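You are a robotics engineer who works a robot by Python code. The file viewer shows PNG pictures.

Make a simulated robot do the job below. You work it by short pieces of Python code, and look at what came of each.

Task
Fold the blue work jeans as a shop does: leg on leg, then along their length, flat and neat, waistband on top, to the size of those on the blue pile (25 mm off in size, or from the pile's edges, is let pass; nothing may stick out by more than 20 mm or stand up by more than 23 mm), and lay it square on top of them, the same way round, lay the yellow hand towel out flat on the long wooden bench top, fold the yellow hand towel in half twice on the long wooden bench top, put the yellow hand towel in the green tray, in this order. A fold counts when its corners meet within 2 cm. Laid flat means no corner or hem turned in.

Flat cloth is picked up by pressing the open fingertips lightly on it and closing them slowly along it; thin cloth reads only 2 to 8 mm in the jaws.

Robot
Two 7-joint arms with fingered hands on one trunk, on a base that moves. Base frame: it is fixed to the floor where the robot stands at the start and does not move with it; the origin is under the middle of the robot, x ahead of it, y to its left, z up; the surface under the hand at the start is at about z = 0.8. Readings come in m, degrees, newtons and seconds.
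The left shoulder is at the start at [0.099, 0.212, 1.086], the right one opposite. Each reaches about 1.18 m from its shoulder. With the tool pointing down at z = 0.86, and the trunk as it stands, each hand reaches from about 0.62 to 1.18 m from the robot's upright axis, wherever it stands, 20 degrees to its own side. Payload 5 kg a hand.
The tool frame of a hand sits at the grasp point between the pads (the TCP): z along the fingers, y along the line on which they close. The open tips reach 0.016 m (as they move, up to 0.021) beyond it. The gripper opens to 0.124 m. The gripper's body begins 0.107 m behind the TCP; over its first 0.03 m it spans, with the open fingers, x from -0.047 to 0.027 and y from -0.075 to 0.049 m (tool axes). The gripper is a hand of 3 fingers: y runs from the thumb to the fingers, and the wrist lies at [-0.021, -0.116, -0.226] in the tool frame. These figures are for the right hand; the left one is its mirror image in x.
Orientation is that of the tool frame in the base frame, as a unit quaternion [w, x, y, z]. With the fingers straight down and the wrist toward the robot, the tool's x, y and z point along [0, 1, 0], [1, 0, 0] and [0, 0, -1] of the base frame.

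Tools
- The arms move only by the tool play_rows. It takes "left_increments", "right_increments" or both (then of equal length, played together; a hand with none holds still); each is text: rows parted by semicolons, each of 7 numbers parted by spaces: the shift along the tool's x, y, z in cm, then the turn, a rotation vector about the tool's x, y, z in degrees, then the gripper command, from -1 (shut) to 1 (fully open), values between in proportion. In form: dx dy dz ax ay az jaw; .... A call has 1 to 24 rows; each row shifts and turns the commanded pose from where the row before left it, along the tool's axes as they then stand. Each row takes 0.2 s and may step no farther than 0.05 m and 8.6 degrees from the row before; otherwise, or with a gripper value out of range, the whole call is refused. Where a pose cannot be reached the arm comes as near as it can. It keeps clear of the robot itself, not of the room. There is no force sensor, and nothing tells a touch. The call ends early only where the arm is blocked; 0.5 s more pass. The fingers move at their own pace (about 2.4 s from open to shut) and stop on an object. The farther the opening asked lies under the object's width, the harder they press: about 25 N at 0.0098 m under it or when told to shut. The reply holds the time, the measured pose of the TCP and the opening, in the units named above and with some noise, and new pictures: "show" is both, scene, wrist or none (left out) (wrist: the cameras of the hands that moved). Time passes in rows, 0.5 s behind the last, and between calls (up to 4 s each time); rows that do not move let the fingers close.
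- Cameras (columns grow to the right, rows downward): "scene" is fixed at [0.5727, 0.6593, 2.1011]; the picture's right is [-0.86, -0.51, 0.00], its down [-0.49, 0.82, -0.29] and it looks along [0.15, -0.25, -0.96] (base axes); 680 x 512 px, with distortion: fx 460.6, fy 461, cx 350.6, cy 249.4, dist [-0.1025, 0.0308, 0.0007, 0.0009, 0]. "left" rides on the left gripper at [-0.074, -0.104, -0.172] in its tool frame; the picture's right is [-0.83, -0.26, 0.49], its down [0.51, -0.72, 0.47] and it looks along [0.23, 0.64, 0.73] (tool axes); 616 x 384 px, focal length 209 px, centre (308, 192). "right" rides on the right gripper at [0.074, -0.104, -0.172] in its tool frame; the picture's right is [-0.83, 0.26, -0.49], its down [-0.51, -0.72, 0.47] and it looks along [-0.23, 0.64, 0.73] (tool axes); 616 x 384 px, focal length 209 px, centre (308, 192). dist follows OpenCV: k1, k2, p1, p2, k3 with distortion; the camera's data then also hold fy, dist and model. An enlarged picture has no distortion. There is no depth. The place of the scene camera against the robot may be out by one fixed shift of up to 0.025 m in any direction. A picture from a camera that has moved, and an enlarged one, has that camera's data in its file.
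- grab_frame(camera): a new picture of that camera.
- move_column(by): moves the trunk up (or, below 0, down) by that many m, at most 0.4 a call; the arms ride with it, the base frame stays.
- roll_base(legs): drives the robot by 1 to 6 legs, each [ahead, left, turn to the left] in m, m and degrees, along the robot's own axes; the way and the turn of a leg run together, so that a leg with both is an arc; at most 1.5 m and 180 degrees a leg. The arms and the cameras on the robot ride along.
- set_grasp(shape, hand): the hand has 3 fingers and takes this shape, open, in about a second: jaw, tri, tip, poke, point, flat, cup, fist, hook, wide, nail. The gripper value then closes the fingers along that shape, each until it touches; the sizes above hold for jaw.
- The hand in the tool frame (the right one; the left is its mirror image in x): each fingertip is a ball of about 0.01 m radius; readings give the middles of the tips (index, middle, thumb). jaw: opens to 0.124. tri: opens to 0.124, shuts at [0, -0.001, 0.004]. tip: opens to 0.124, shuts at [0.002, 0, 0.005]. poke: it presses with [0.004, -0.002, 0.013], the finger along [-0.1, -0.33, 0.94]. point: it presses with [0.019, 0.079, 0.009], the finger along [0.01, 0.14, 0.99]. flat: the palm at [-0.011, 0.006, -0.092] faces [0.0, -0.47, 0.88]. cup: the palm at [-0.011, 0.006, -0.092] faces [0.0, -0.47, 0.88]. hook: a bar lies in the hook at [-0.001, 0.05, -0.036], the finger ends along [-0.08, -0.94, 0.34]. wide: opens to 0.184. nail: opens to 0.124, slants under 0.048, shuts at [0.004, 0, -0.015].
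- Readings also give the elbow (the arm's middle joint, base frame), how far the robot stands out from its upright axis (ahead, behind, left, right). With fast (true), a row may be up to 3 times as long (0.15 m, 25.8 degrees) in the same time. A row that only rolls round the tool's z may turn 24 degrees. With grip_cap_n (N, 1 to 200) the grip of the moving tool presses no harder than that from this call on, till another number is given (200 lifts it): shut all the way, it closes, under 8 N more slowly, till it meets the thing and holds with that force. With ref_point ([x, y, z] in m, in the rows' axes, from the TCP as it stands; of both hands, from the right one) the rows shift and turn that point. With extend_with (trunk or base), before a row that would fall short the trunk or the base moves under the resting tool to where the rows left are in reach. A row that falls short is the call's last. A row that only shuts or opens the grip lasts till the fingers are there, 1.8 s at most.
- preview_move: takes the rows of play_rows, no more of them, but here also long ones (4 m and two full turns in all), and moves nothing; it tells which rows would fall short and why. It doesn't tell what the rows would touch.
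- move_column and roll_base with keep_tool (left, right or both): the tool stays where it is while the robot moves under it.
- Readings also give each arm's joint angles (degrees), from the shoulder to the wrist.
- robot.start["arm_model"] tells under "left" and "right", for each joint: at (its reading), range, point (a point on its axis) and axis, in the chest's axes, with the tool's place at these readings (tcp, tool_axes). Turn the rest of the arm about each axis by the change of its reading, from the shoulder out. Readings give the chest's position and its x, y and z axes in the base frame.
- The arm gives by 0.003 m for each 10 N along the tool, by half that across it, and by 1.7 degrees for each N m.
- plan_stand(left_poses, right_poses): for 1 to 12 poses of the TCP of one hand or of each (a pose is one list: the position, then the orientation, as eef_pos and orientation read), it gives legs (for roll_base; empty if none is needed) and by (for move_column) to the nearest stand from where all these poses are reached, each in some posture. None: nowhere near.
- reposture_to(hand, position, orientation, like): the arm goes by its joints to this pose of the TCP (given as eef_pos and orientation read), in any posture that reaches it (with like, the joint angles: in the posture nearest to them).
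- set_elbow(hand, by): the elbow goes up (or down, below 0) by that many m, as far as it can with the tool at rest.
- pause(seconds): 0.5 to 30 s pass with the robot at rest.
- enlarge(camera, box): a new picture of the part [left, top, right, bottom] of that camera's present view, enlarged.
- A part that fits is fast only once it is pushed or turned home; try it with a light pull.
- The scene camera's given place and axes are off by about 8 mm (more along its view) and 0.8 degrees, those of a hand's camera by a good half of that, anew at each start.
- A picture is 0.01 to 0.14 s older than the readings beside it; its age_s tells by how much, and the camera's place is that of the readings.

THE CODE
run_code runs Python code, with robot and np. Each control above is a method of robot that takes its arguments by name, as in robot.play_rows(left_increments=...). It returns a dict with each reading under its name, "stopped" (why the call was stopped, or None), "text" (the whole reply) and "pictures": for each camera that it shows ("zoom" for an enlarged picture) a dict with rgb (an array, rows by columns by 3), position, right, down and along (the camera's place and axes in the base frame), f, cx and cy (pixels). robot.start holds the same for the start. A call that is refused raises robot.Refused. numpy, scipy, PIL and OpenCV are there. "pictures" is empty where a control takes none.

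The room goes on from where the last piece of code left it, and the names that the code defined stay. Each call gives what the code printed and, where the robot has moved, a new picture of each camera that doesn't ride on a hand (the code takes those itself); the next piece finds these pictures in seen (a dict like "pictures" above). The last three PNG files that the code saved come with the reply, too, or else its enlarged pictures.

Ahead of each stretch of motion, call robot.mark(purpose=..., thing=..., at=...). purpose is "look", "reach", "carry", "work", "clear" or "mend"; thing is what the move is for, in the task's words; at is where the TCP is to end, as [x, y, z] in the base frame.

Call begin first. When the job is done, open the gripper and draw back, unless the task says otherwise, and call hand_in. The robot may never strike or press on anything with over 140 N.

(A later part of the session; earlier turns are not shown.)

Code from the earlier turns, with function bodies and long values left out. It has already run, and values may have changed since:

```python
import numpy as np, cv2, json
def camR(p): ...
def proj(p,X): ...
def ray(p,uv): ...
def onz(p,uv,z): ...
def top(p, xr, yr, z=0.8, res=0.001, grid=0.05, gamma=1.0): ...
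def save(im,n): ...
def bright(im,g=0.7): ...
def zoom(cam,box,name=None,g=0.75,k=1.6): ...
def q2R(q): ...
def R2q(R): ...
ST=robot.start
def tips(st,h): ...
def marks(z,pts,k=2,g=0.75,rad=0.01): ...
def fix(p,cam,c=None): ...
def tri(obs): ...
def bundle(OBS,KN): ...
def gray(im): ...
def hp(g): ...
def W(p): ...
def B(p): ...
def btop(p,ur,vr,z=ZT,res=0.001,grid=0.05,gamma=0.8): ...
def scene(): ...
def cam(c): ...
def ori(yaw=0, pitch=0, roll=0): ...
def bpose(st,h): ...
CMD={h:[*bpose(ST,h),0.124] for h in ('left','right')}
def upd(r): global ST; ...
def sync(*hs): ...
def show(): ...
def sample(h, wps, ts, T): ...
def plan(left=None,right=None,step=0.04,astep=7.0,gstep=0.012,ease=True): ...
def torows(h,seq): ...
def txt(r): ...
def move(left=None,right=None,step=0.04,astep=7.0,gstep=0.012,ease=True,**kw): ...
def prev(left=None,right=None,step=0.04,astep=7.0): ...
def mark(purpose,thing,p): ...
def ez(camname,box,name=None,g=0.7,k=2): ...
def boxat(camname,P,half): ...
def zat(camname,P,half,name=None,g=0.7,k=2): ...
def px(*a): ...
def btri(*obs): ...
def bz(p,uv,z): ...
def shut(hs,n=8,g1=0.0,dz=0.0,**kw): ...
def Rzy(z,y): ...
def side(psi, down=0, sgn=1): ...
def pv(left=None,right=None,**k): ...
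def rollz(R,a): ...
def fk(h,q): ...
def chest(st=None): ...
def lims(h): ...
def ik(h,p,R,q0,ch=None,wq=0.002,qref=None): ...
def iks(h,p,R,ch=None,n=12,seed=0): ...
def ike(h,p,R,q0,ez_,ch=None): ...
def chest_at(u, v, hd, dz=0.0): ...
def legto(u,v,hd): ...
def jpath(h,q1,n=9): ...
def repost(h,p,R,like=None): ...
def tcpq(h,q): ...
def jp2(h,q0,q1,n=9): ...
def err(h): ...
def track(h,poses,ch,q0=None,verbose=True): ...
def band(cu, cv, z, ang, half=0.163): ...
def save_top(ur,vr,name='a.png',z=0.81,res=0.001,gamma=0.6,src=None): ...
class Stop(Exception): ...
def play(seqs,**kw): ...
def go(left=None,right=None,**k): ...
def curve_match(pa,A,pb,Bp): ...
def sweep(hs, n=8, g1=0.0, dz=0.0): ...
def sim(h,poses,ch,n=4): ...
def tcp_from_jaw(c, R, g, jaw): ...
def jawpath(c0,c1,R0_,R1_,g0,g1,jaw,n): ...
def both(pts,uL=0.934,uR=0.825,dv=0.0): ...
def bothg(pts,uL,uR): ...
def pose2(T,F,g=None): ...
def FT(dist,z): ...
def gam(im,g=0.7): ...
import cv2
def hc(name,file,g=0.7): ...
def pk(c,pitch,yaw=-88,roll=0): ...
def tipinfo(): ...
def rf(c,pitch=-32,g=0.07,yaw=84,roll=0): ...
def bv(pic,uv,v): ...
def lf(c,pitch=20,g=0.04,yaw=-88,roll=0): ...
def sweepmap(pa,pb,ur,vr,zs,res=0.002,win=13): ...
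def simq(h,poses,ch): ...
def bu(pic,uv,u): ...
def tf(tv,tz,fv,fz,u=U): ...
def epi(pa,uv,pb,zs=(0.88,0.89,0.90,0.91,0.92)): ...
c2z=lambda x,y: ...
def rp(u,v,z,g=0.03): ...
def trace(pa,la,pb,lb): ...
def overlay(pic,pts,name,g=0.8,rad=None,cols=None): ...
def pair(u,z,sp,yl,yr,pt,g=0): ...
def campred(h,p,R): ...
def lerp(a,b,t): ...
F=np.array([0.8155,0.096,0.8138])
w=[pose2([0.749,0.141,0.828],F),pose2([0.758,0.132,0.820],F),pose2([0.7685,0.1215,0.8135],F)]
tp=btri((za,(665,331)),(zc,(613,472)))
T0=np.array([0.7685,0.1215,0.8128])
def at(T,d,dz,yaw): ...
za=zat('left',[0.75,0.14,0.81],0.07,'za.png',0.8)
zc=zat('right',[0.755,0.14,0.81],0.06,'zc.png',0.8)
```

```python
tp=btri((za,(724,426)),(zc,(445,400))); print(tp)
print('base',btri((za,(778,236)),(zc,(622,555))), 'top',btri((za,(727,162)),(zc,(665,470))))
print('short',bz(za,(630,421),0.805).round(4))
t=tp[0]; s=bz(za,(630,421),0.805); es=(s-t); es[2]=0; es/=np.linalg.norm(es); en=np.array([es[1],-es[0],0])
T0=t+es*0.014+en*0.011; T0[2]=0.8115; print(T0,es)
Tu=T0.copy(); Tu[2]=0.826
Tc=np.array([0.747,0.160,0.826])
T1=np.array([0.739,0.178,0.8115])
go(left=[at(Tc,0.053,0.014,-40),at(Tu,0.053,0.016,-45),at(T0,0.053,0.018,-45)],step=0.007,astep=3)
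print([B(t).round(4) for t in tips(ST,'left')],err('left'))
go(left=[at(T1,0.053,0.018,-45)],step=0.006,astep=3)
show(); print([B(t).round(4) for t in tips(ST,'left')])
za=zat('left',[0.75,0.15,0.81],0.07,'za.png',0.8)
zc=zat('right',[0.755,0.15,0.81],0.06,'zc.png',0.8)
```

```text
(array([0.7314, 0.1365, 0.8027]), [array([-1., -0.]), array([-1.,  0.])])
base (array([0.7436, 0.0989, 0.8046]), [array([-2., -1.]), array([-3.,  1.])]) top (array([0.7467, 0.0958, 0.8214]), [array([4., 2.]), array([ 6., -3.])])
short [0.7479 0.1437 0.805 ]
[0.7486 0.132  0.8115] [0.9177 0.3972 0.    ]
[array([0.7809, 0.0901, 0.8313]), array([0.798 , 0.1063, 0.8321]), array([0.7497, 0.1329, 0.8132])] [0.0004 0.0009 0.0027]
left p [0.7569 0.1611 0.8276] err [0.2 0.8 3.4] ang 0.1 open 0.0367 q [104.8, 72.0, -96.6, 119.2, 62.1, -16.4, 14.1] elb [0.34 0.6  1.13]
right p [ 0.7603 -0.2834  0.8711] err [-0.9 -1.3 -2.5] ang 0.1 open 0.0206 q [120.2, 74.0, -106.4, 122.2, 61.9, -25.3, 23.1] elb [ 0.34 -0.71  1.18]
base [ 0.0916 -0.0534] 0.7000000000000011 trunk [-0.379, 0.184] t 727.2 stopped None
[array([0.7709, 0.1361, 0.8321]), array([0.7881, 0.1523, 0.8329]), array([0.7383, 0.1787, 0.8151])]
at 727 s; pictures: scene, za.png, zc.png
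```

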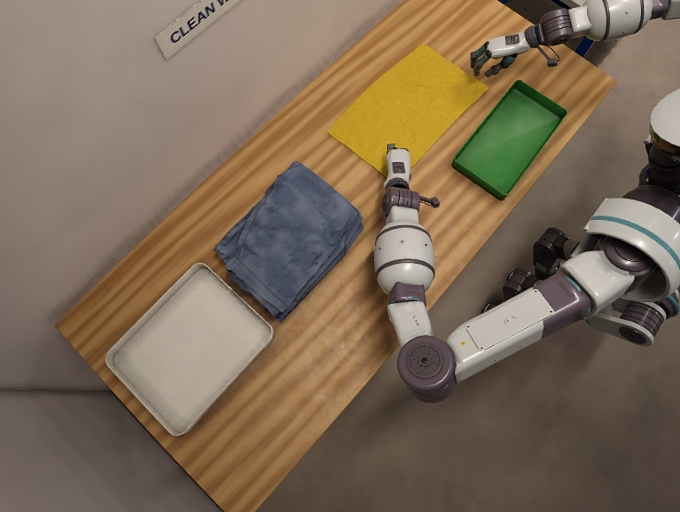

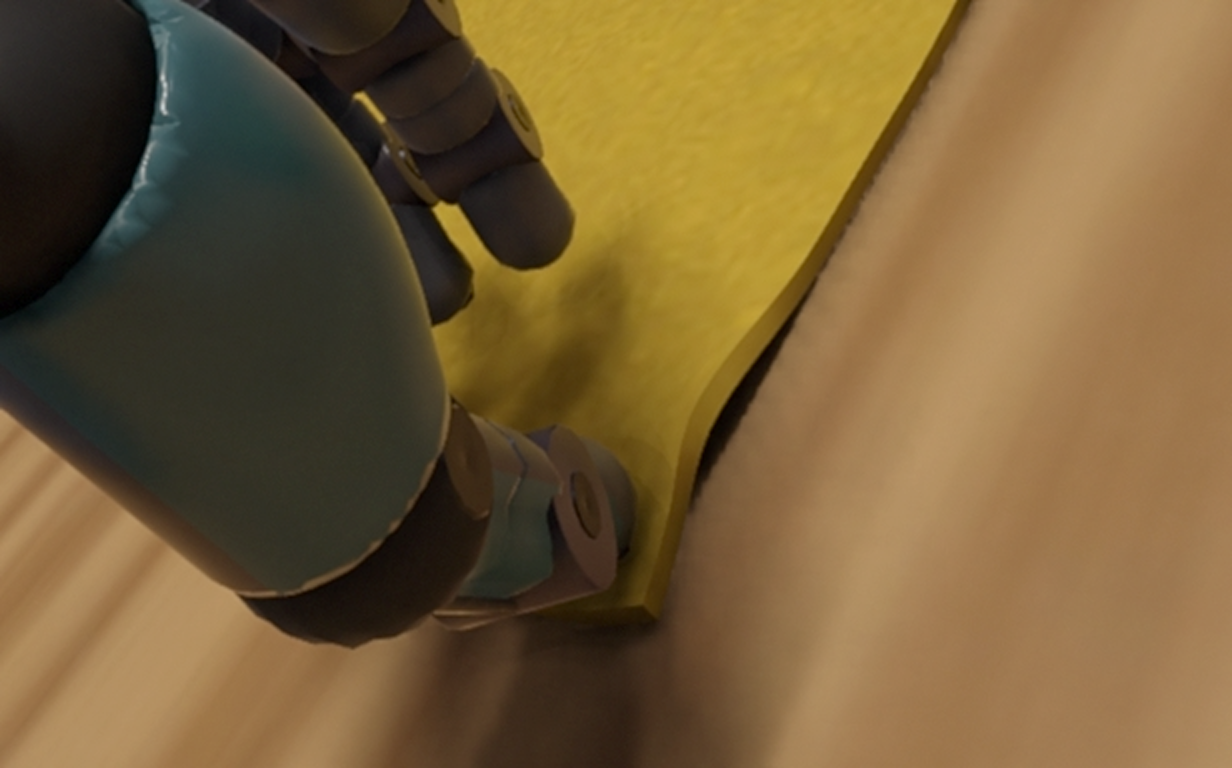

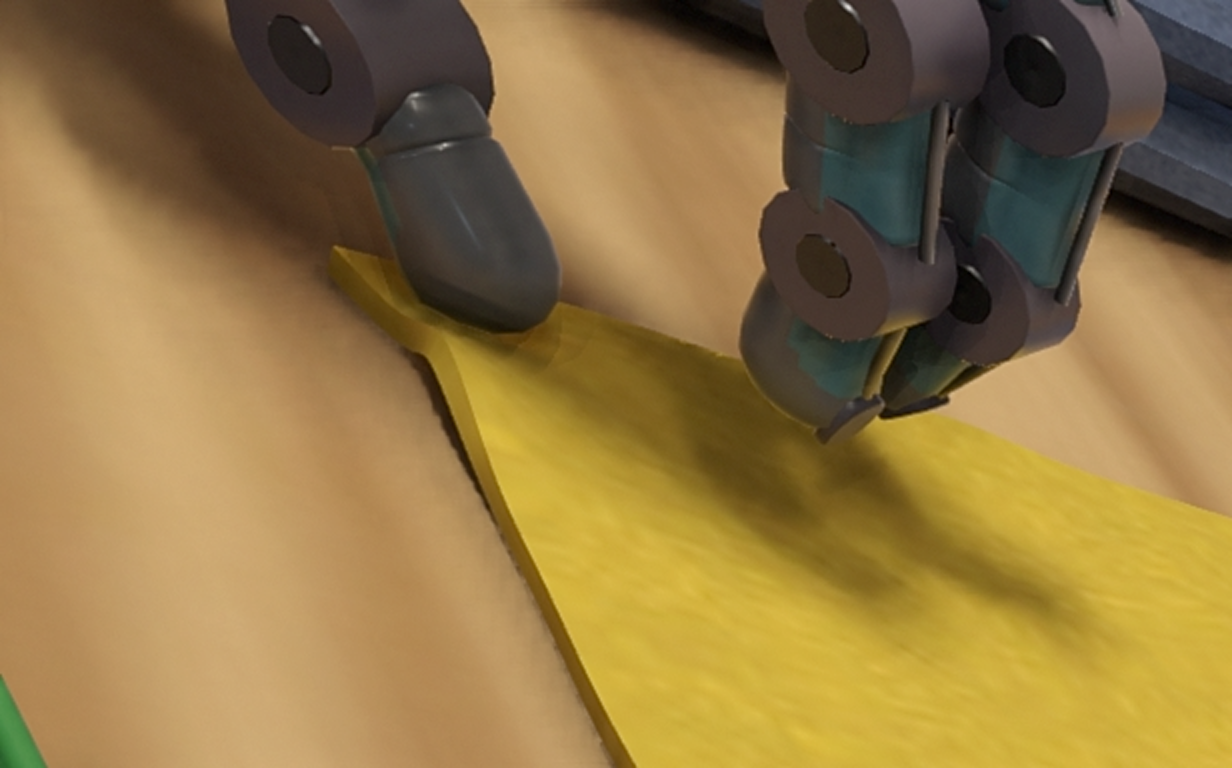

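```python
p,R,g=CMD['left']
mark('clear','yellow hand towel',[0.80,0.18,0.93])
go(left=[(p+[0,0,0.03],R,g),(np.array([0.79,0.175,0.93]),ori(-30,10),0.04)])
show()
pl=hc('left','l.png',0.8); pr=hc('right','r.png',0.8)
zc=zat('right',[0.755,0.15,0.81],0.07,'zc.png',0.8)
zs=zat('scene',[0.89,-0.06,0.82],0.27,None,0.9)
```

```text
left p [0.7896 0.1775 0.9304] err [-0.4  2.5  0.4] ang 0.3 open 0.0411 q [115.0, 69.3, -89.9, 121.4, 62.7, -43.7, 31.7] elb [0.37 0.59 1.16]
right p [ 0.7607 -0.2831  0.8709] err [-0.5 -1.  -2.7] ang 0.1 open 0.0206 q [120.5, 74.1, -106.3, 122.3, 62.1, -25.5, 23.0] elb [ 0.34 -0.71  1.17]
base [ 0.0916 -0.0535] 0.7000000000000011 trunk [-0.379, 0.184] t 728.7 stopped None
at 729 s; pictures: scene, l.png, r.png, zc.png
```

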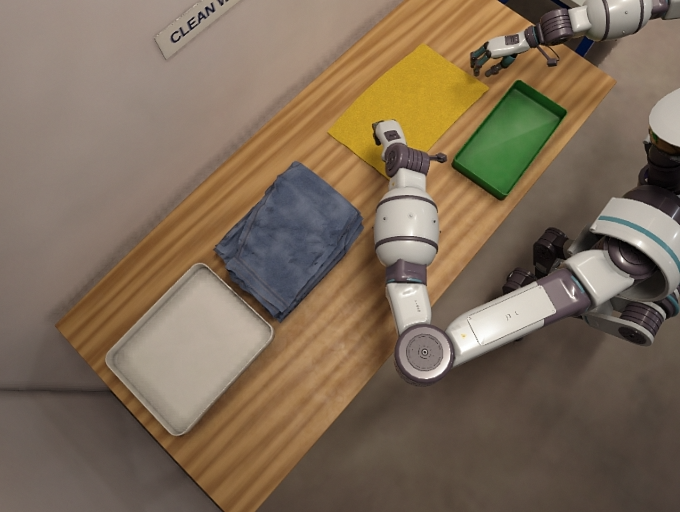

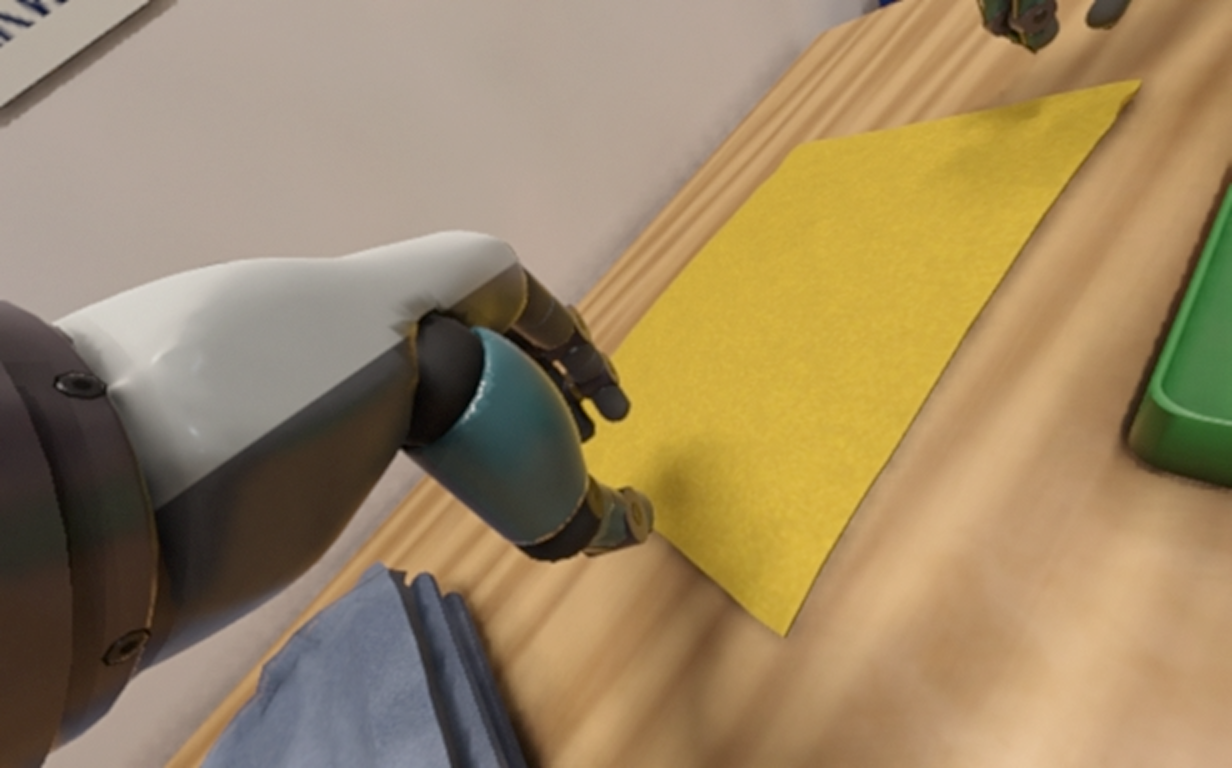

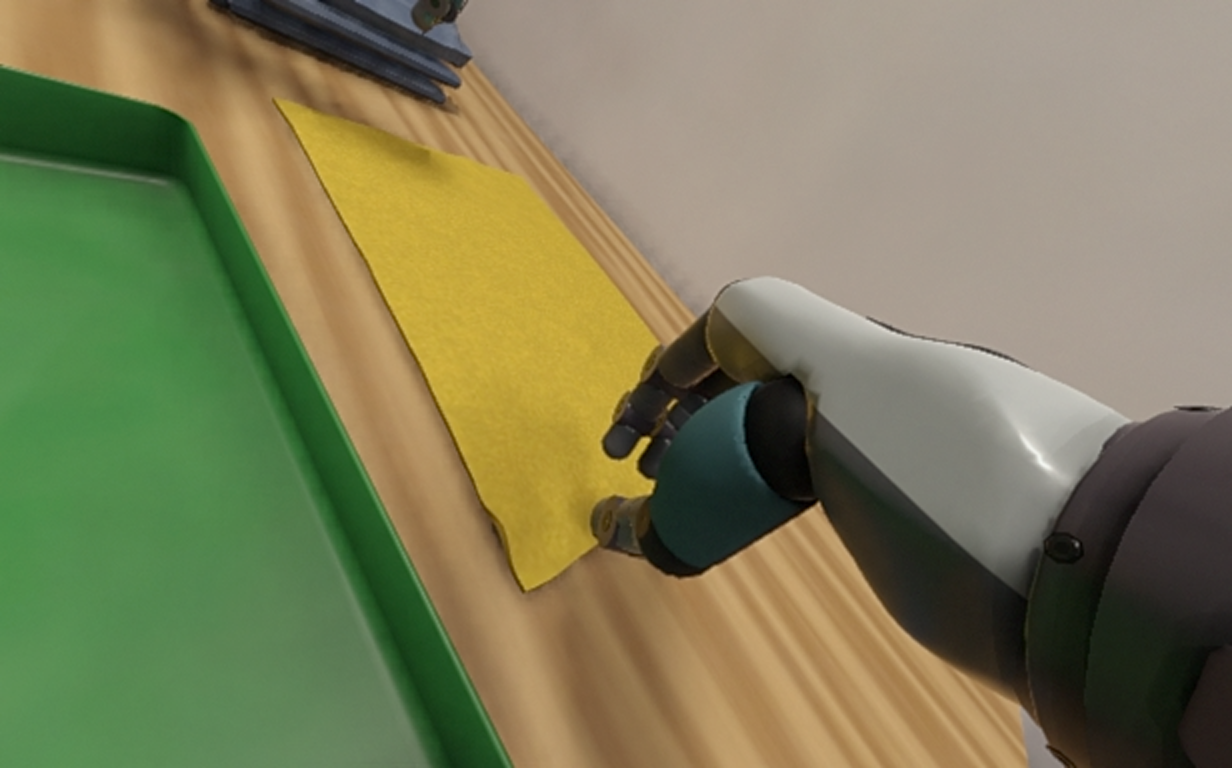

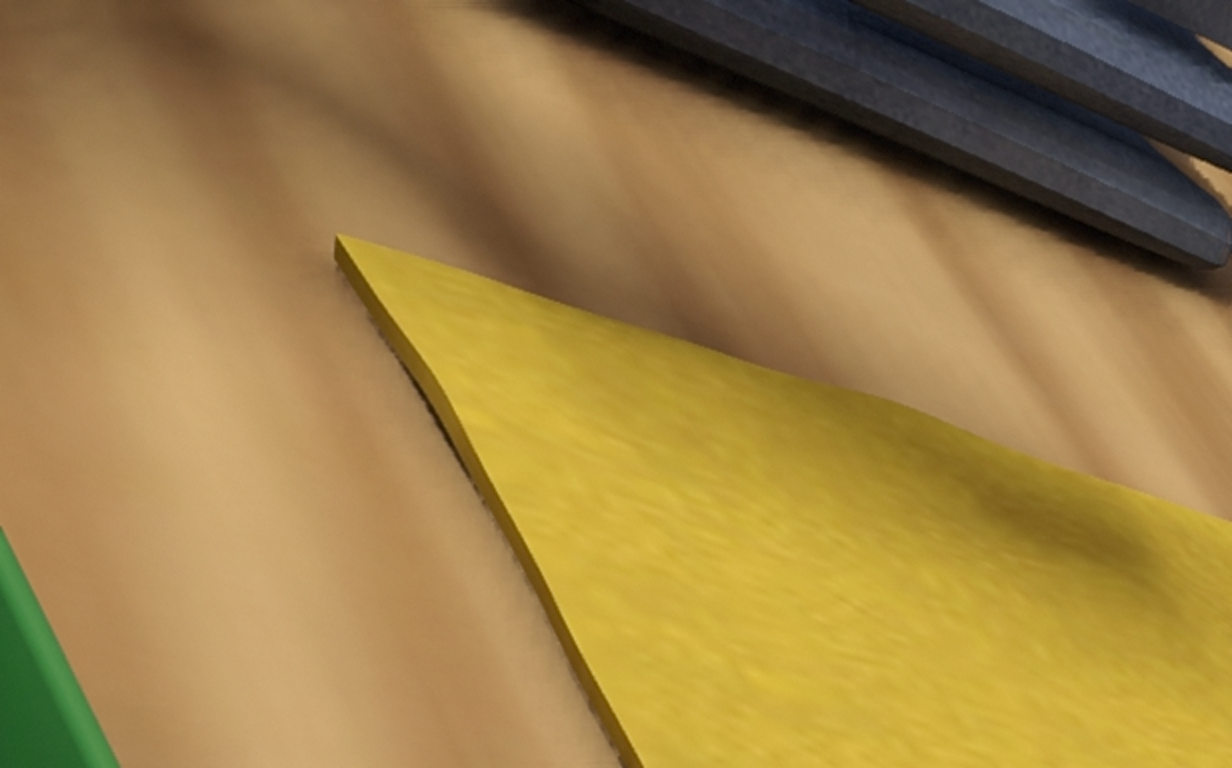

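```python
save(btop(zs,(0.65,1.1),(-0.35,0.25),z=0.805,res=0.0005,gamma=0.9),'top.png')
save(btop(pl,(0.65,1.1),(-0.35,0.25),z=0.805,res=0.0005,gamma=0.9),'topl.png')
def ymask(im):
    h=cv2.cvtColor(np.ascontiguousarray(im),cv2.COLOR_RGB2HSV).astype(int)
    return (h[...,0]>=20)&(h[...,0]<=32)&(h[...,1]>150)&(h[...,2]>60)
def maskmap(p,ur,vr,z,res=0.0005):
    us=np.arange(ur[1],ur[0],-res); vs=np.arange(vr[1],vr[0],-res); U,V=np.meshgrid(us,vs,indexing='ij')
    o=W((0,0,0)); X=o+U[...,None]*(W((1,0,0))-o)+V[...,None]*(W((0,1,0))-o)+z*(W((0,0,1))-o)
    q=proj(p,X).astype(np.float32); w=cv2.remap(p['rgb'],q[...,0],q[...,1],cv2.INTER_LINEAR)
    return us,vs,ymask(w)
for nm,p in (('scene',zs),('left',pl),('right',pr)):
    us,vs,M=maskmap(p,(0.65,1.1),(-0.35,0.25),0.805)
    print(nm,[(v,)+tuple(np.round([us[M[:,np.argmin(abs(vs-v))]].min(),us[M[:,np.argmin(abs(vs-v))]].max()],4)) if M[:,np.argmin(abs(vs-v))].any() else None for v in (0.185,0.145,0.05,-0.05,-0.15,-0.255,-0.29)])
    print('   ',[(u,)+tuple(np.round([vs[M[np.argmin(abs(us-u))]].min(),vs[M[np.argmin(abs(us-u))]].max()],4)) for u in (0.735,0.865,1.0) if M[np.argmin(abs(us-u))].any()])
```

```text
scene [(0.185, np.float64(0.755), np.float64(1.0125)), (0.145, np.float64(0.8255), np.float64(1.0165)), (0.05, np.float64(0.7585), np.float64(1.023)), (-0.05, np.float64(0.731), np.float64(1.0245)), (-0.15, np.float64(0.7305), np.float64(1.0185)), (-0.255, np.float64(0.726), np.float64(1.01)), (-0.29, np.float64(0.7235), np.float64(1.009))]
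    [(0.735, np.float64(-0.301), np.float64(0.191)), (0.865, np.float64(-0.2955), np.float64(0.1915)), (1.0, np.float64(-0.2955), np.float64(0.193))]
left [(0.185, np.float64(0.722), np.float64(0.9535)), (0.145, np.float64(0.7255), np.float64(0.996)), (0.05, np.float64(0.7265), np.float64(1.0215)), (-0.05, np.float64(0.728), np.float64(1.022)), (-0.15, np.float64(0.727), np.float64(1.015)), (-0.255, np.float64(0.722), np.float64(1.0065)), (-0.29, np.float64(0.72), np.float64(1.005))]
    [(0.735, np.float64(-0.3025), np.float64(0.1905)), (0.865, np.float64(-0.2955), np.float64(0.1785)), (1.0, np.float64(-0.293), np.float64(0.1435))]
right [(0.185, np.float64(0.723), np.float64(1.0135)), (0.145, np.float64(0.7245), np.float64(1.016)), (0.05, np.float64(0.7255), np.float64(1.02)), (-0.05, np.float64(0.728), np.float64(1.021)), (-0.15, np.float64(0.727), np.float64(0.992)), (-0.255, np.float64(0.7245), np.float64(0.861)), (-0.29, np.float64(0.7205), np.float64(0.782))]
    [(0.735, np.float64(-0.298), np.float64(0.193)), (0.865, np.float64(-0.2535), np.float64(0.1945)), (1.0, np.float64(-0.155), np.float64(0.201))]
at 729 s; pictures: top.png, topl.png
```

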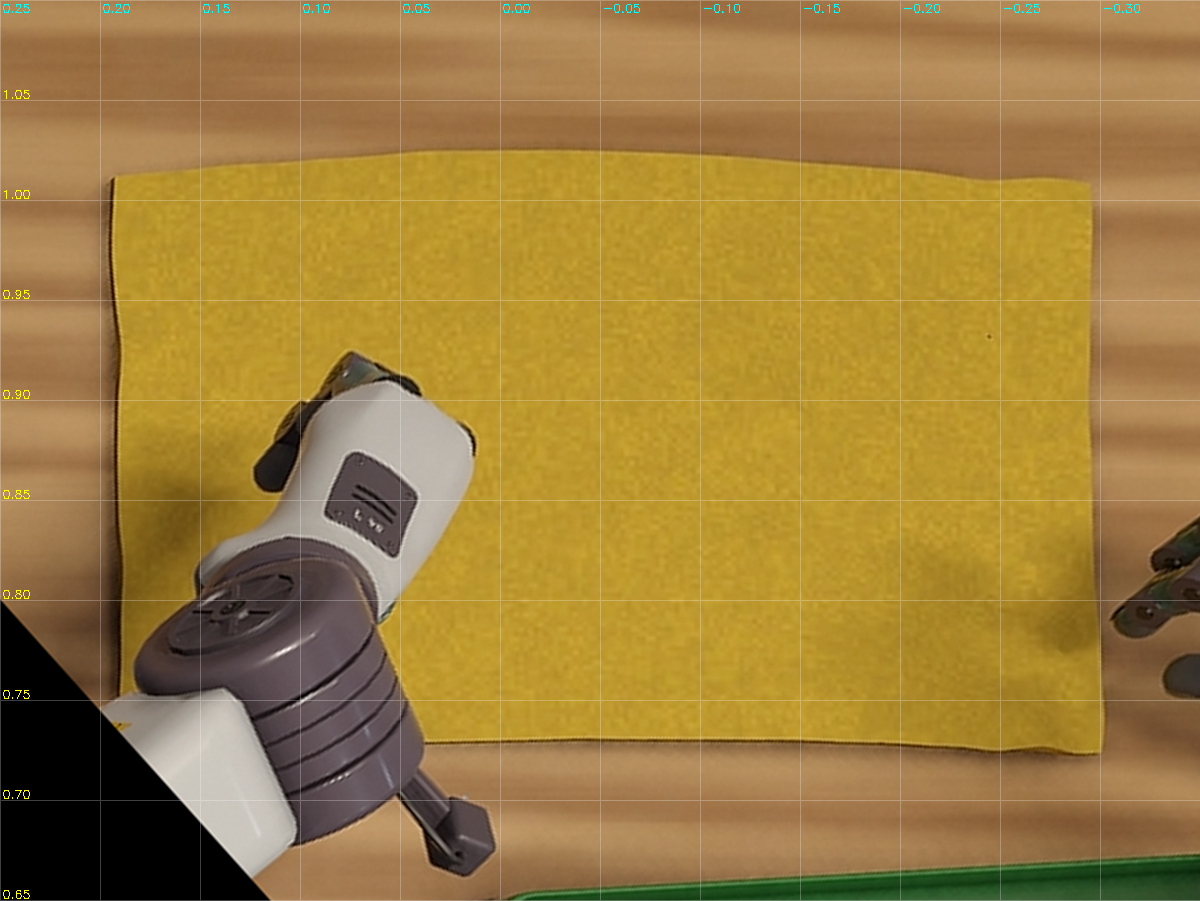

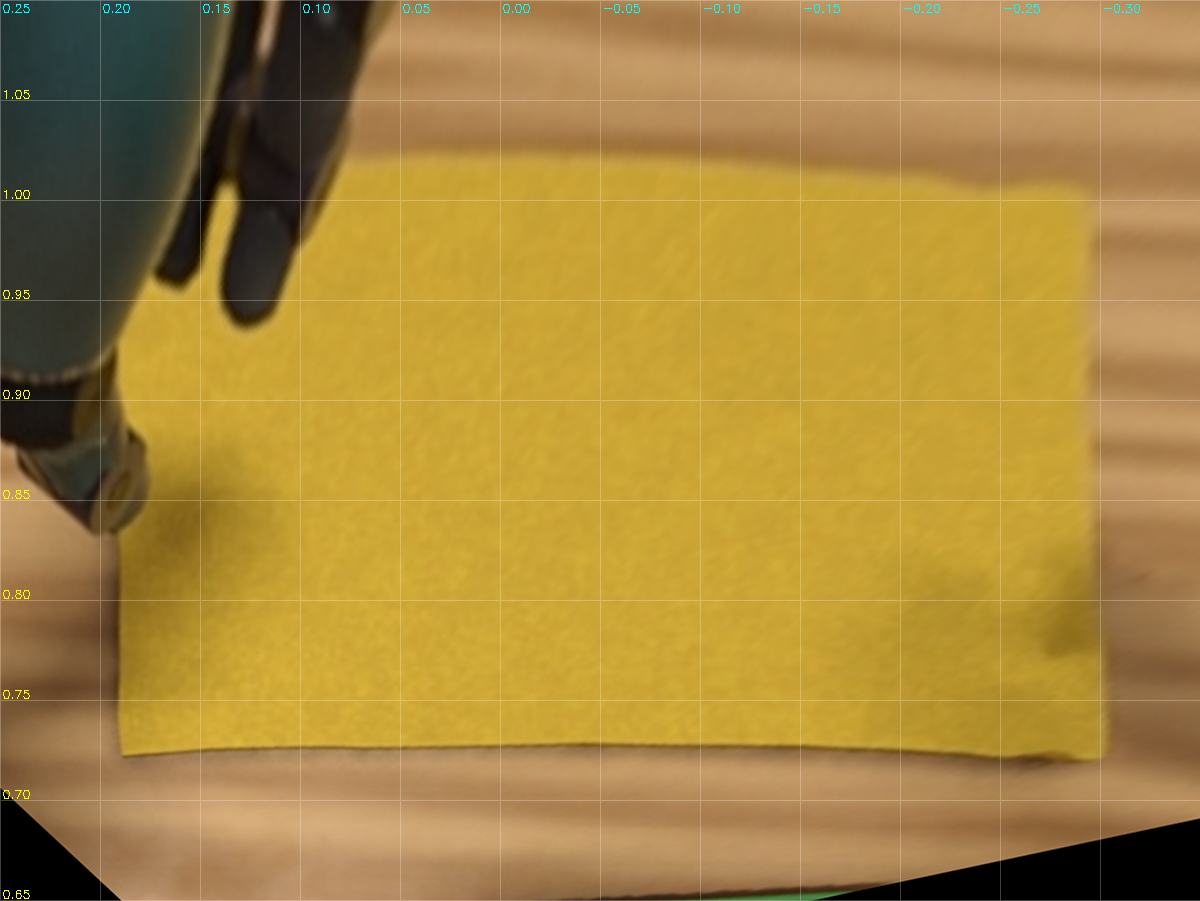

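```python
cL=np.array([0.8695,0.148]); cR=np.array([0.866,-0.252]); hw=0.032; zc_=0.8125
GL=pose2([cL[0]-hw,cL[1],zc_],[cL[0]+hw,cL[1],zc_]); GR=pose2([cR[0]-hw,cR[1],zc_],[cR[0]+hw,cR[1],zc_])
mark('reach','yellow hand towel',GL[0])
go(left=[(GL[0]+[-0.01,0,0.06],GL[1],GL[2]),(GL[0]+[0,0,0.012],GL[1],GL[2])],right=[(GR[0]+[-0.02,-0.005,0.055],ori(10,5),GR[2]),(GR[0]+[0,0,0.012],GR[1],GR[2])],step=0.03)
show()
for h in ('left','right'): print([B(t).round(4) for t in tips(ST,h)])
pl=hc('left','l.png',0.8); pr=hc('right','r.png',0.8)
for nm,p in (('left',pl),('right',pr)):
    us,vs,M=maskmap(p,(0.65,1.1),(-0.35,0.25),0.805)
    print(nm,[(v,float(us[M[:,np.argmin(abs(vs-v))]].min().round(4)),float(us[M[:,np.argmin(abs(vs-v))]].max().round(4))) if M[:,np.argmin(abs(vs-v))].any() else None for v in (0.145,0.1,0.05,-0.05,-0.15,-0.2,-0.25)])
```

```text
left p [0.8698 0.1497 0.8297] err [0.5 1.7 1.2] ang 0.1 open 0.0435 q [110.2, 52.4, -92.5, 109.3, 43.8, -63.3, 68.7] elb [0.48 0.52 1.12]
right p [ 0.8667 -0.2529  0.826 ] err [ 0.9 -0.9 -2.5] ang 0.2 open 0.0403 q [116.3, 53.2, -100.7, 110.3, 44.2, -61.0, 72.9] elb [ 0.49 -0.62  1.15]
base [ 0.0916 -0.0535] 0.7000000000000011 trunk [-0.379, 0.184] t 730.7 stopped None
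[array([0.9007, 0.1425, 0.8262]), array([0.9016, 0.1659, 0.8258]), array([0.8377, 0.1506, 0.825 ])]
[array([ 0.8983, -0.2434,  0.8225]), array([ 0.8993, -0.269 ,  0.8222]), array([ 0.8354, -0.2539,  0.8201])]
left [(0.145, 0.75, 1.02), (0.1, 0.74, 1.023), (0.05, 0.7295, 1.0265), (-0.05, 0.7955, 1.028), (-0.15, 0.891, 1.0225), None, None]
right [None, (0.1, 0.931, 1.016), (0.05, 0.8835, 1.0195), (-0.05, 0.788, 1.021), (-0.15, 0.729, 1.015), (-0.2, 0.7405, 1.012), (-0.25, 0.7515, 1.007)]
at 731 s; pictures: scene, l.png, r.png
```

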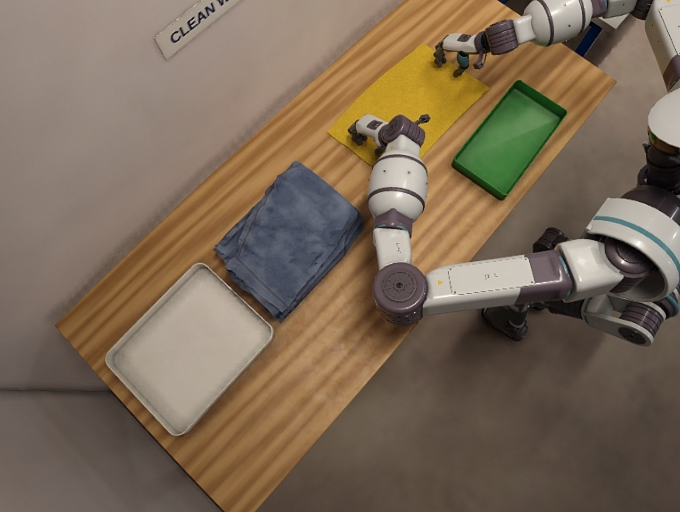

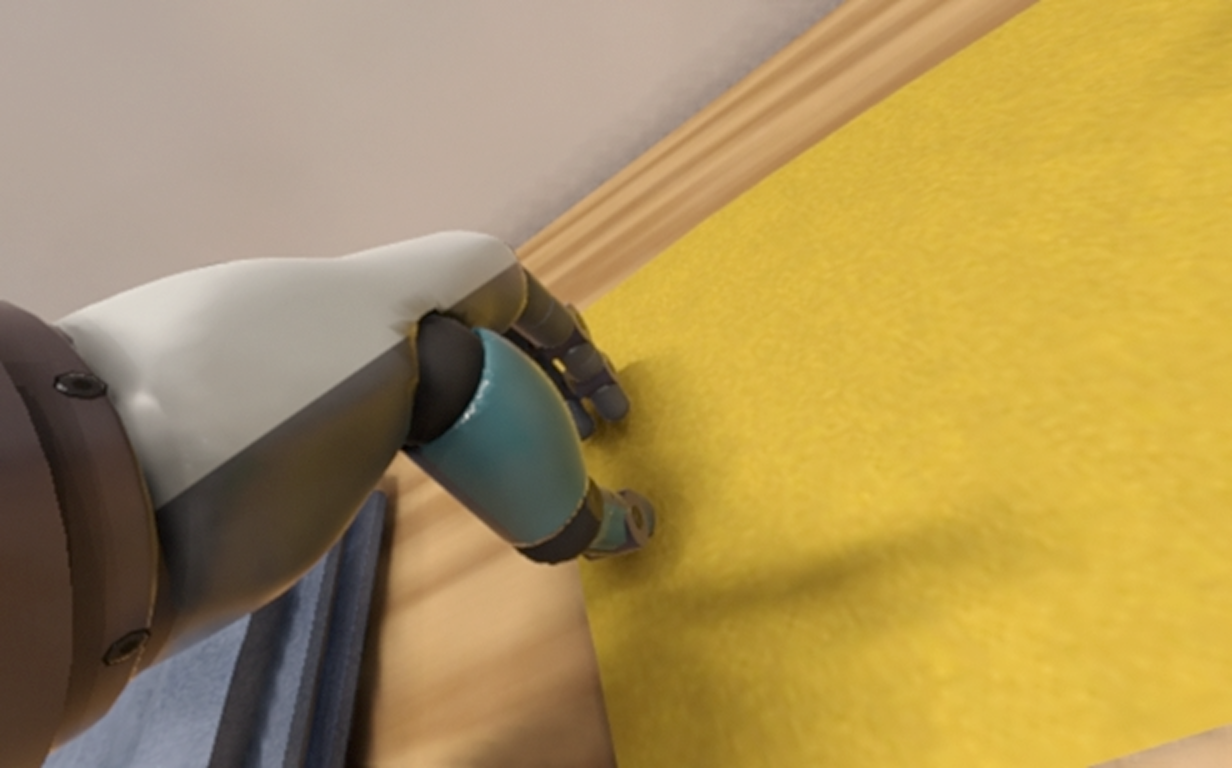

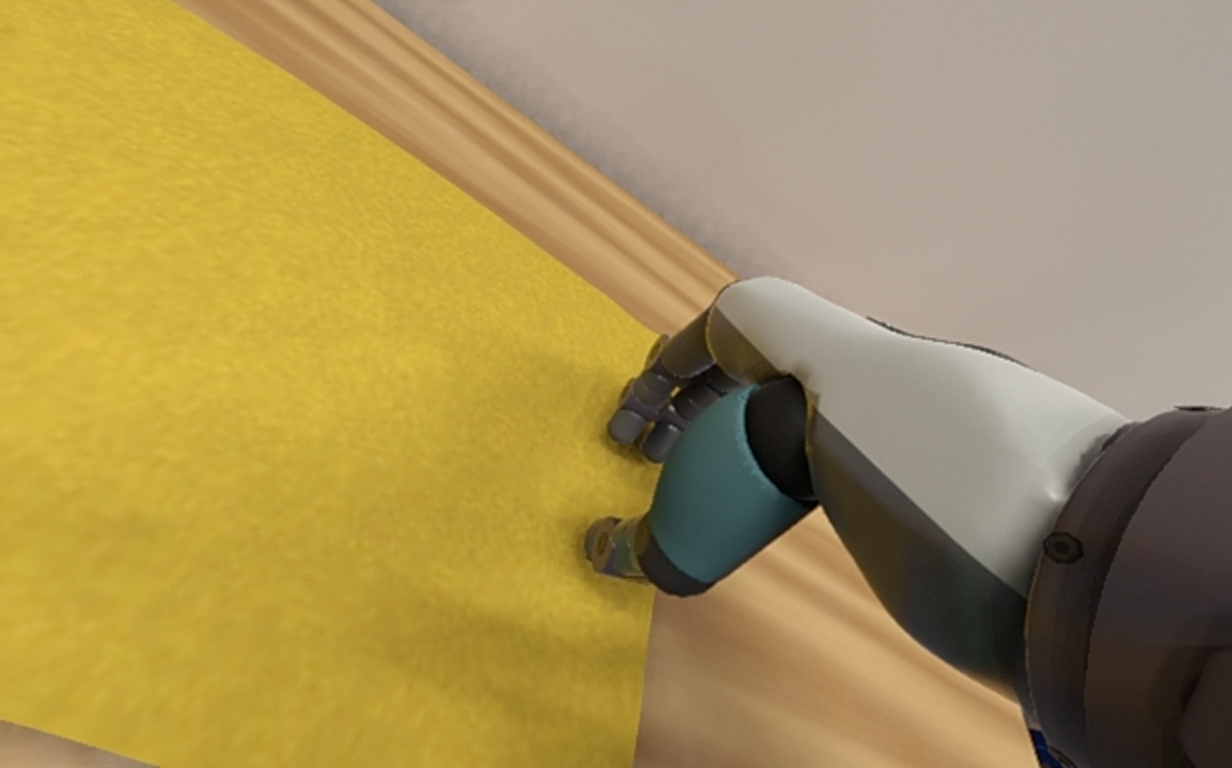

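```python
GL=pose2([cL[0]+0.001-hw,cL[1]-0.001,0.8115],[cL[0]+0.001+hw,cL[1]-0.001,0.811]); GR=pose2([cR[0]-0.0005-hw,cR[1]+0.001,0.8158],[cR[0]-0.0005+hw,cR[1]+0.001,0.8138])
mark('work','yellow hand towel',GL[0])
go(left=[GL],right=[GR],step=0.006)
for h in ('left','right'): print([B(t).round(4) for t in tips(ST,h)],err(h))
sweep({'left':0,'right':0},n=12,dz=0.0005)
play({h:[CMD[h]]*2 for h in ('left','right')})
for h in ('left','right'): print([B(t).round(4) for t in tips(ST,h)],err(h))
show()
za=zat('left',[0.87,0.14,0.82],0.07,'za.png',0.8)
zb=zat('right',[0.87,-0.245,0.82],0.07,'zb.png',0.8)
zs=zat('scene',[0.89,-0.06,0.82],0.27,'zs.png',0.9)
```

```text
[array([0.9008, 0.1414, 0.816 ]), array([0.9018, 0.1648, 0.8157]), array([0.8372, 0.1497, 0.8153])] [-0.0004  0.0018  0.0046]
[array([ 0.8971, -0.2429,  0.8155]), array([ 0.8981, -0.2685,  0.8152]), array([ 0.8333, -0.2527,  0.8156])] [ 0.0001 -0.0015  0.0011]
[array([0.8848, 0.1394, 0.8143]), array([0.8836, 0.163 , 0.8141]), array([0.8655, 0.1464, 0.8171])] [0.0005 0.0006 0.0023]
[array([ 0.878 , -0.2432,  0.8147]), array([ 0.8782, -0.2686,  0.815 ]), array([ 0.8608, -0.2501,  0.8177])] [ 0.0013 -0.0009 -0.001 ]
left p [0.8709 0.1476 0.818 ] err [0.5 0.6 2.3] ang 0.4 open 0.0081 q [109.2, 51.7, -92.6, 108.4, 43.0, -63.0, 68.8] elb [0.48 0.51 1.11]
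right p [ 0.8668 -0.2519  0.8183] err [ 1.3 -0.9 -1. ] ang 0.3 open 0.006 q [115.8, 52.6, -100.7, 109.2, 45.7, -60.8, 71.9] elb [ 0.49 -0.62  1.15]
base [ 0.0916 -0.0534] 0.7000000000000011 trunk [-0.379, 0.184] t 736.0 stopped None
at 736 s; pictures: scene, za.png, zb.png, zs.png
```

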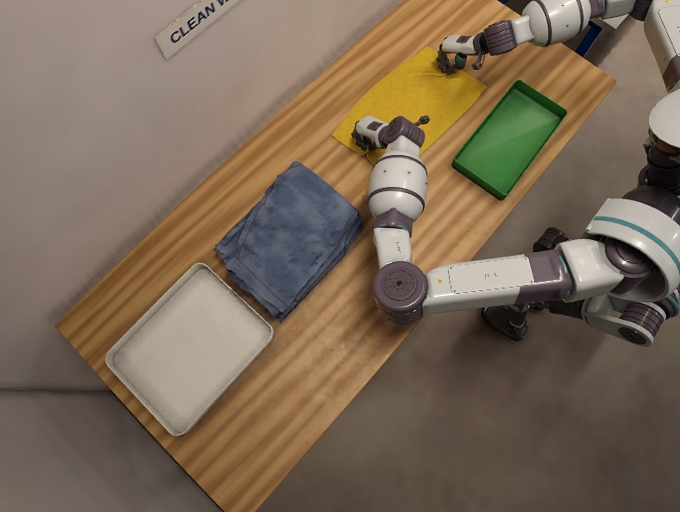

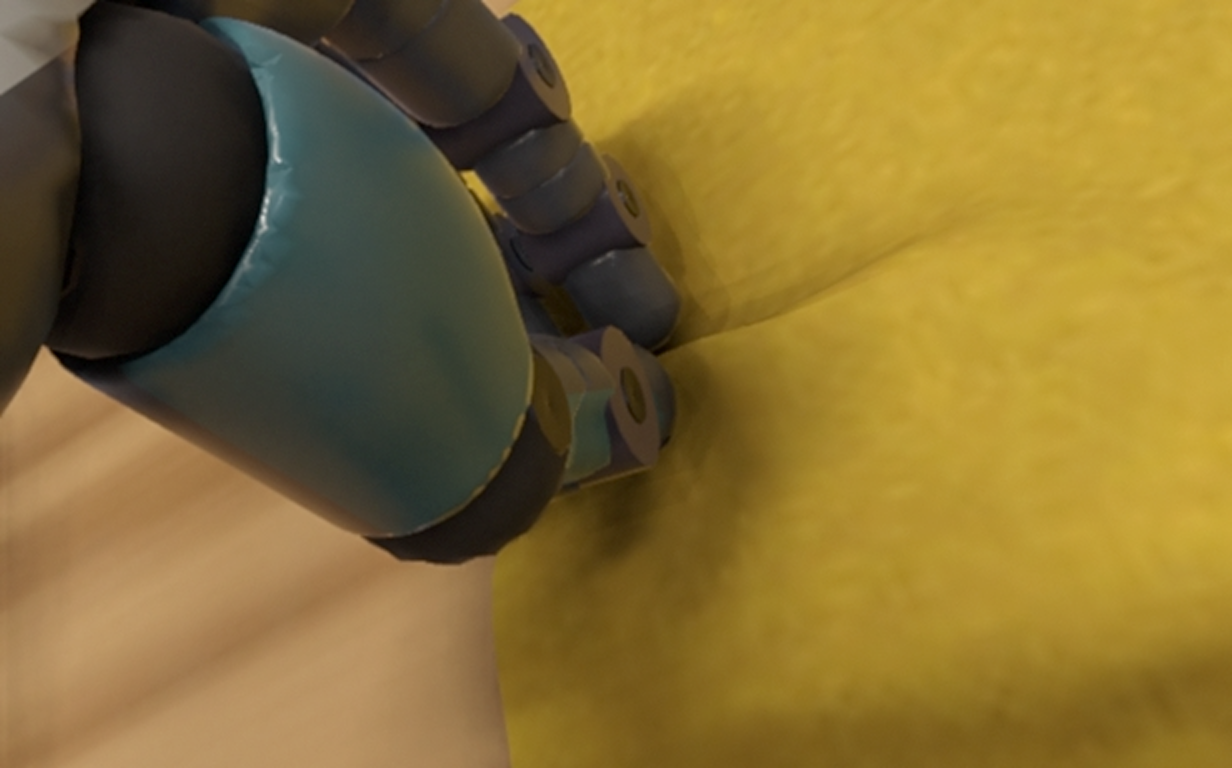

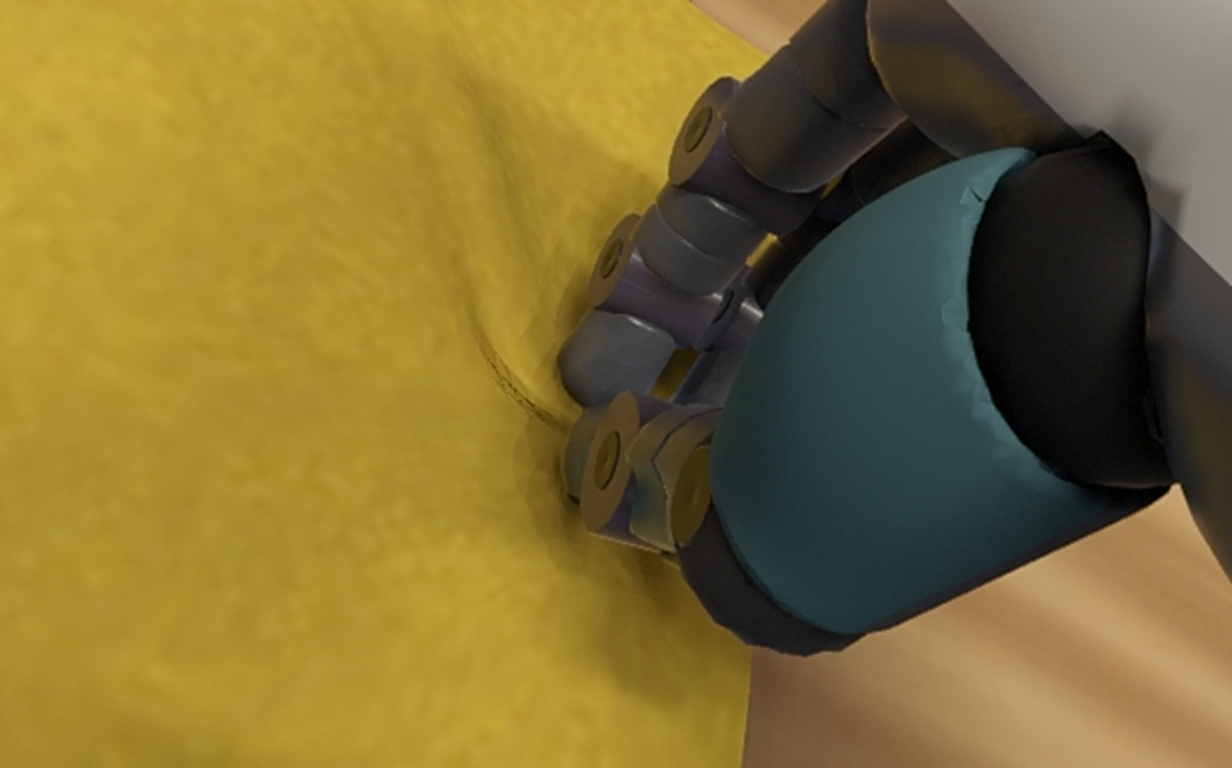

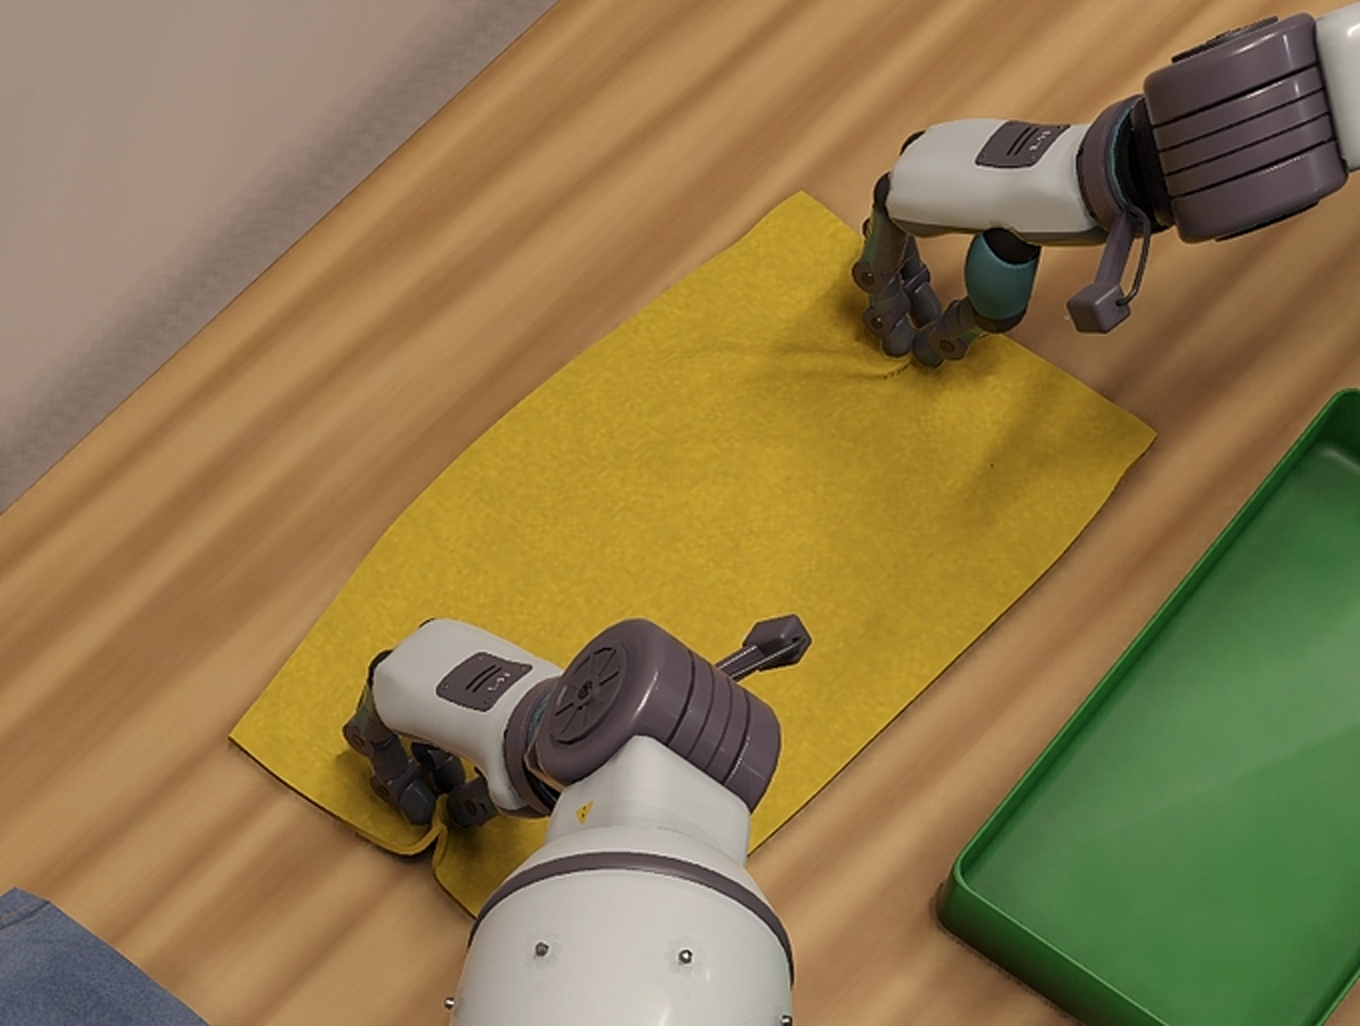

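```python
for q in [(229,738),(802,191),(1157,433),(437,800),(433,852)]: print(bz(zs,q,0.805).round(4))
pL,RL,_=CMD['left']; pR,RR,_=CMD['right']
go(left=[(pL+[0,0,0.03],RL,0)],right=[(pR+[0,0,0.03],RR,0)],step=0.008)
show()
za=zat('left',[0.87,0.1,0.83],0.1,'za.png',0.8)
zb=zat('right',[0.87,-0.2,0.83],0.1,'zb.png',0.8)
zs=zat('scene',[0.89,-0.06,0.82],0.27,'zs.png',0.9)
```

```text
[0.9918 0.193  0.805 ]
[ 0.9873 -0.2953  0.805 ]
[ 0.7343 -0.3004  0.805 ]
[0.8832 0.1461 0.805 ]
[0.8643 0.1711 0.805 ]
left p [0.8705 0.1482 0.845 ] err [ 0.1  1.2 -0.7] ang 0.2 open 0.0054 q [110.5, 52.0, -91.2, 109.2, 45.3, -64.8, 67.4] elb [0.48 0.52 1.12]
right p [ 0.8675 -0.2499  0.8471] err [ 2.   1.1 -2.2] ang 0.3 open 0.0058 q [117.9, 53.0, -100.1, 110.0, 48.2, -62.2, 70.8] elb [ 0.49 -0.62  1.16]
base [ 0.0916 -0.0534] 0.7000000000000011 trunk [-0.379, 0.184] t 737.5 stopped None
at 738 s; pictures: scene, za.png, zb.png, zs.png
```

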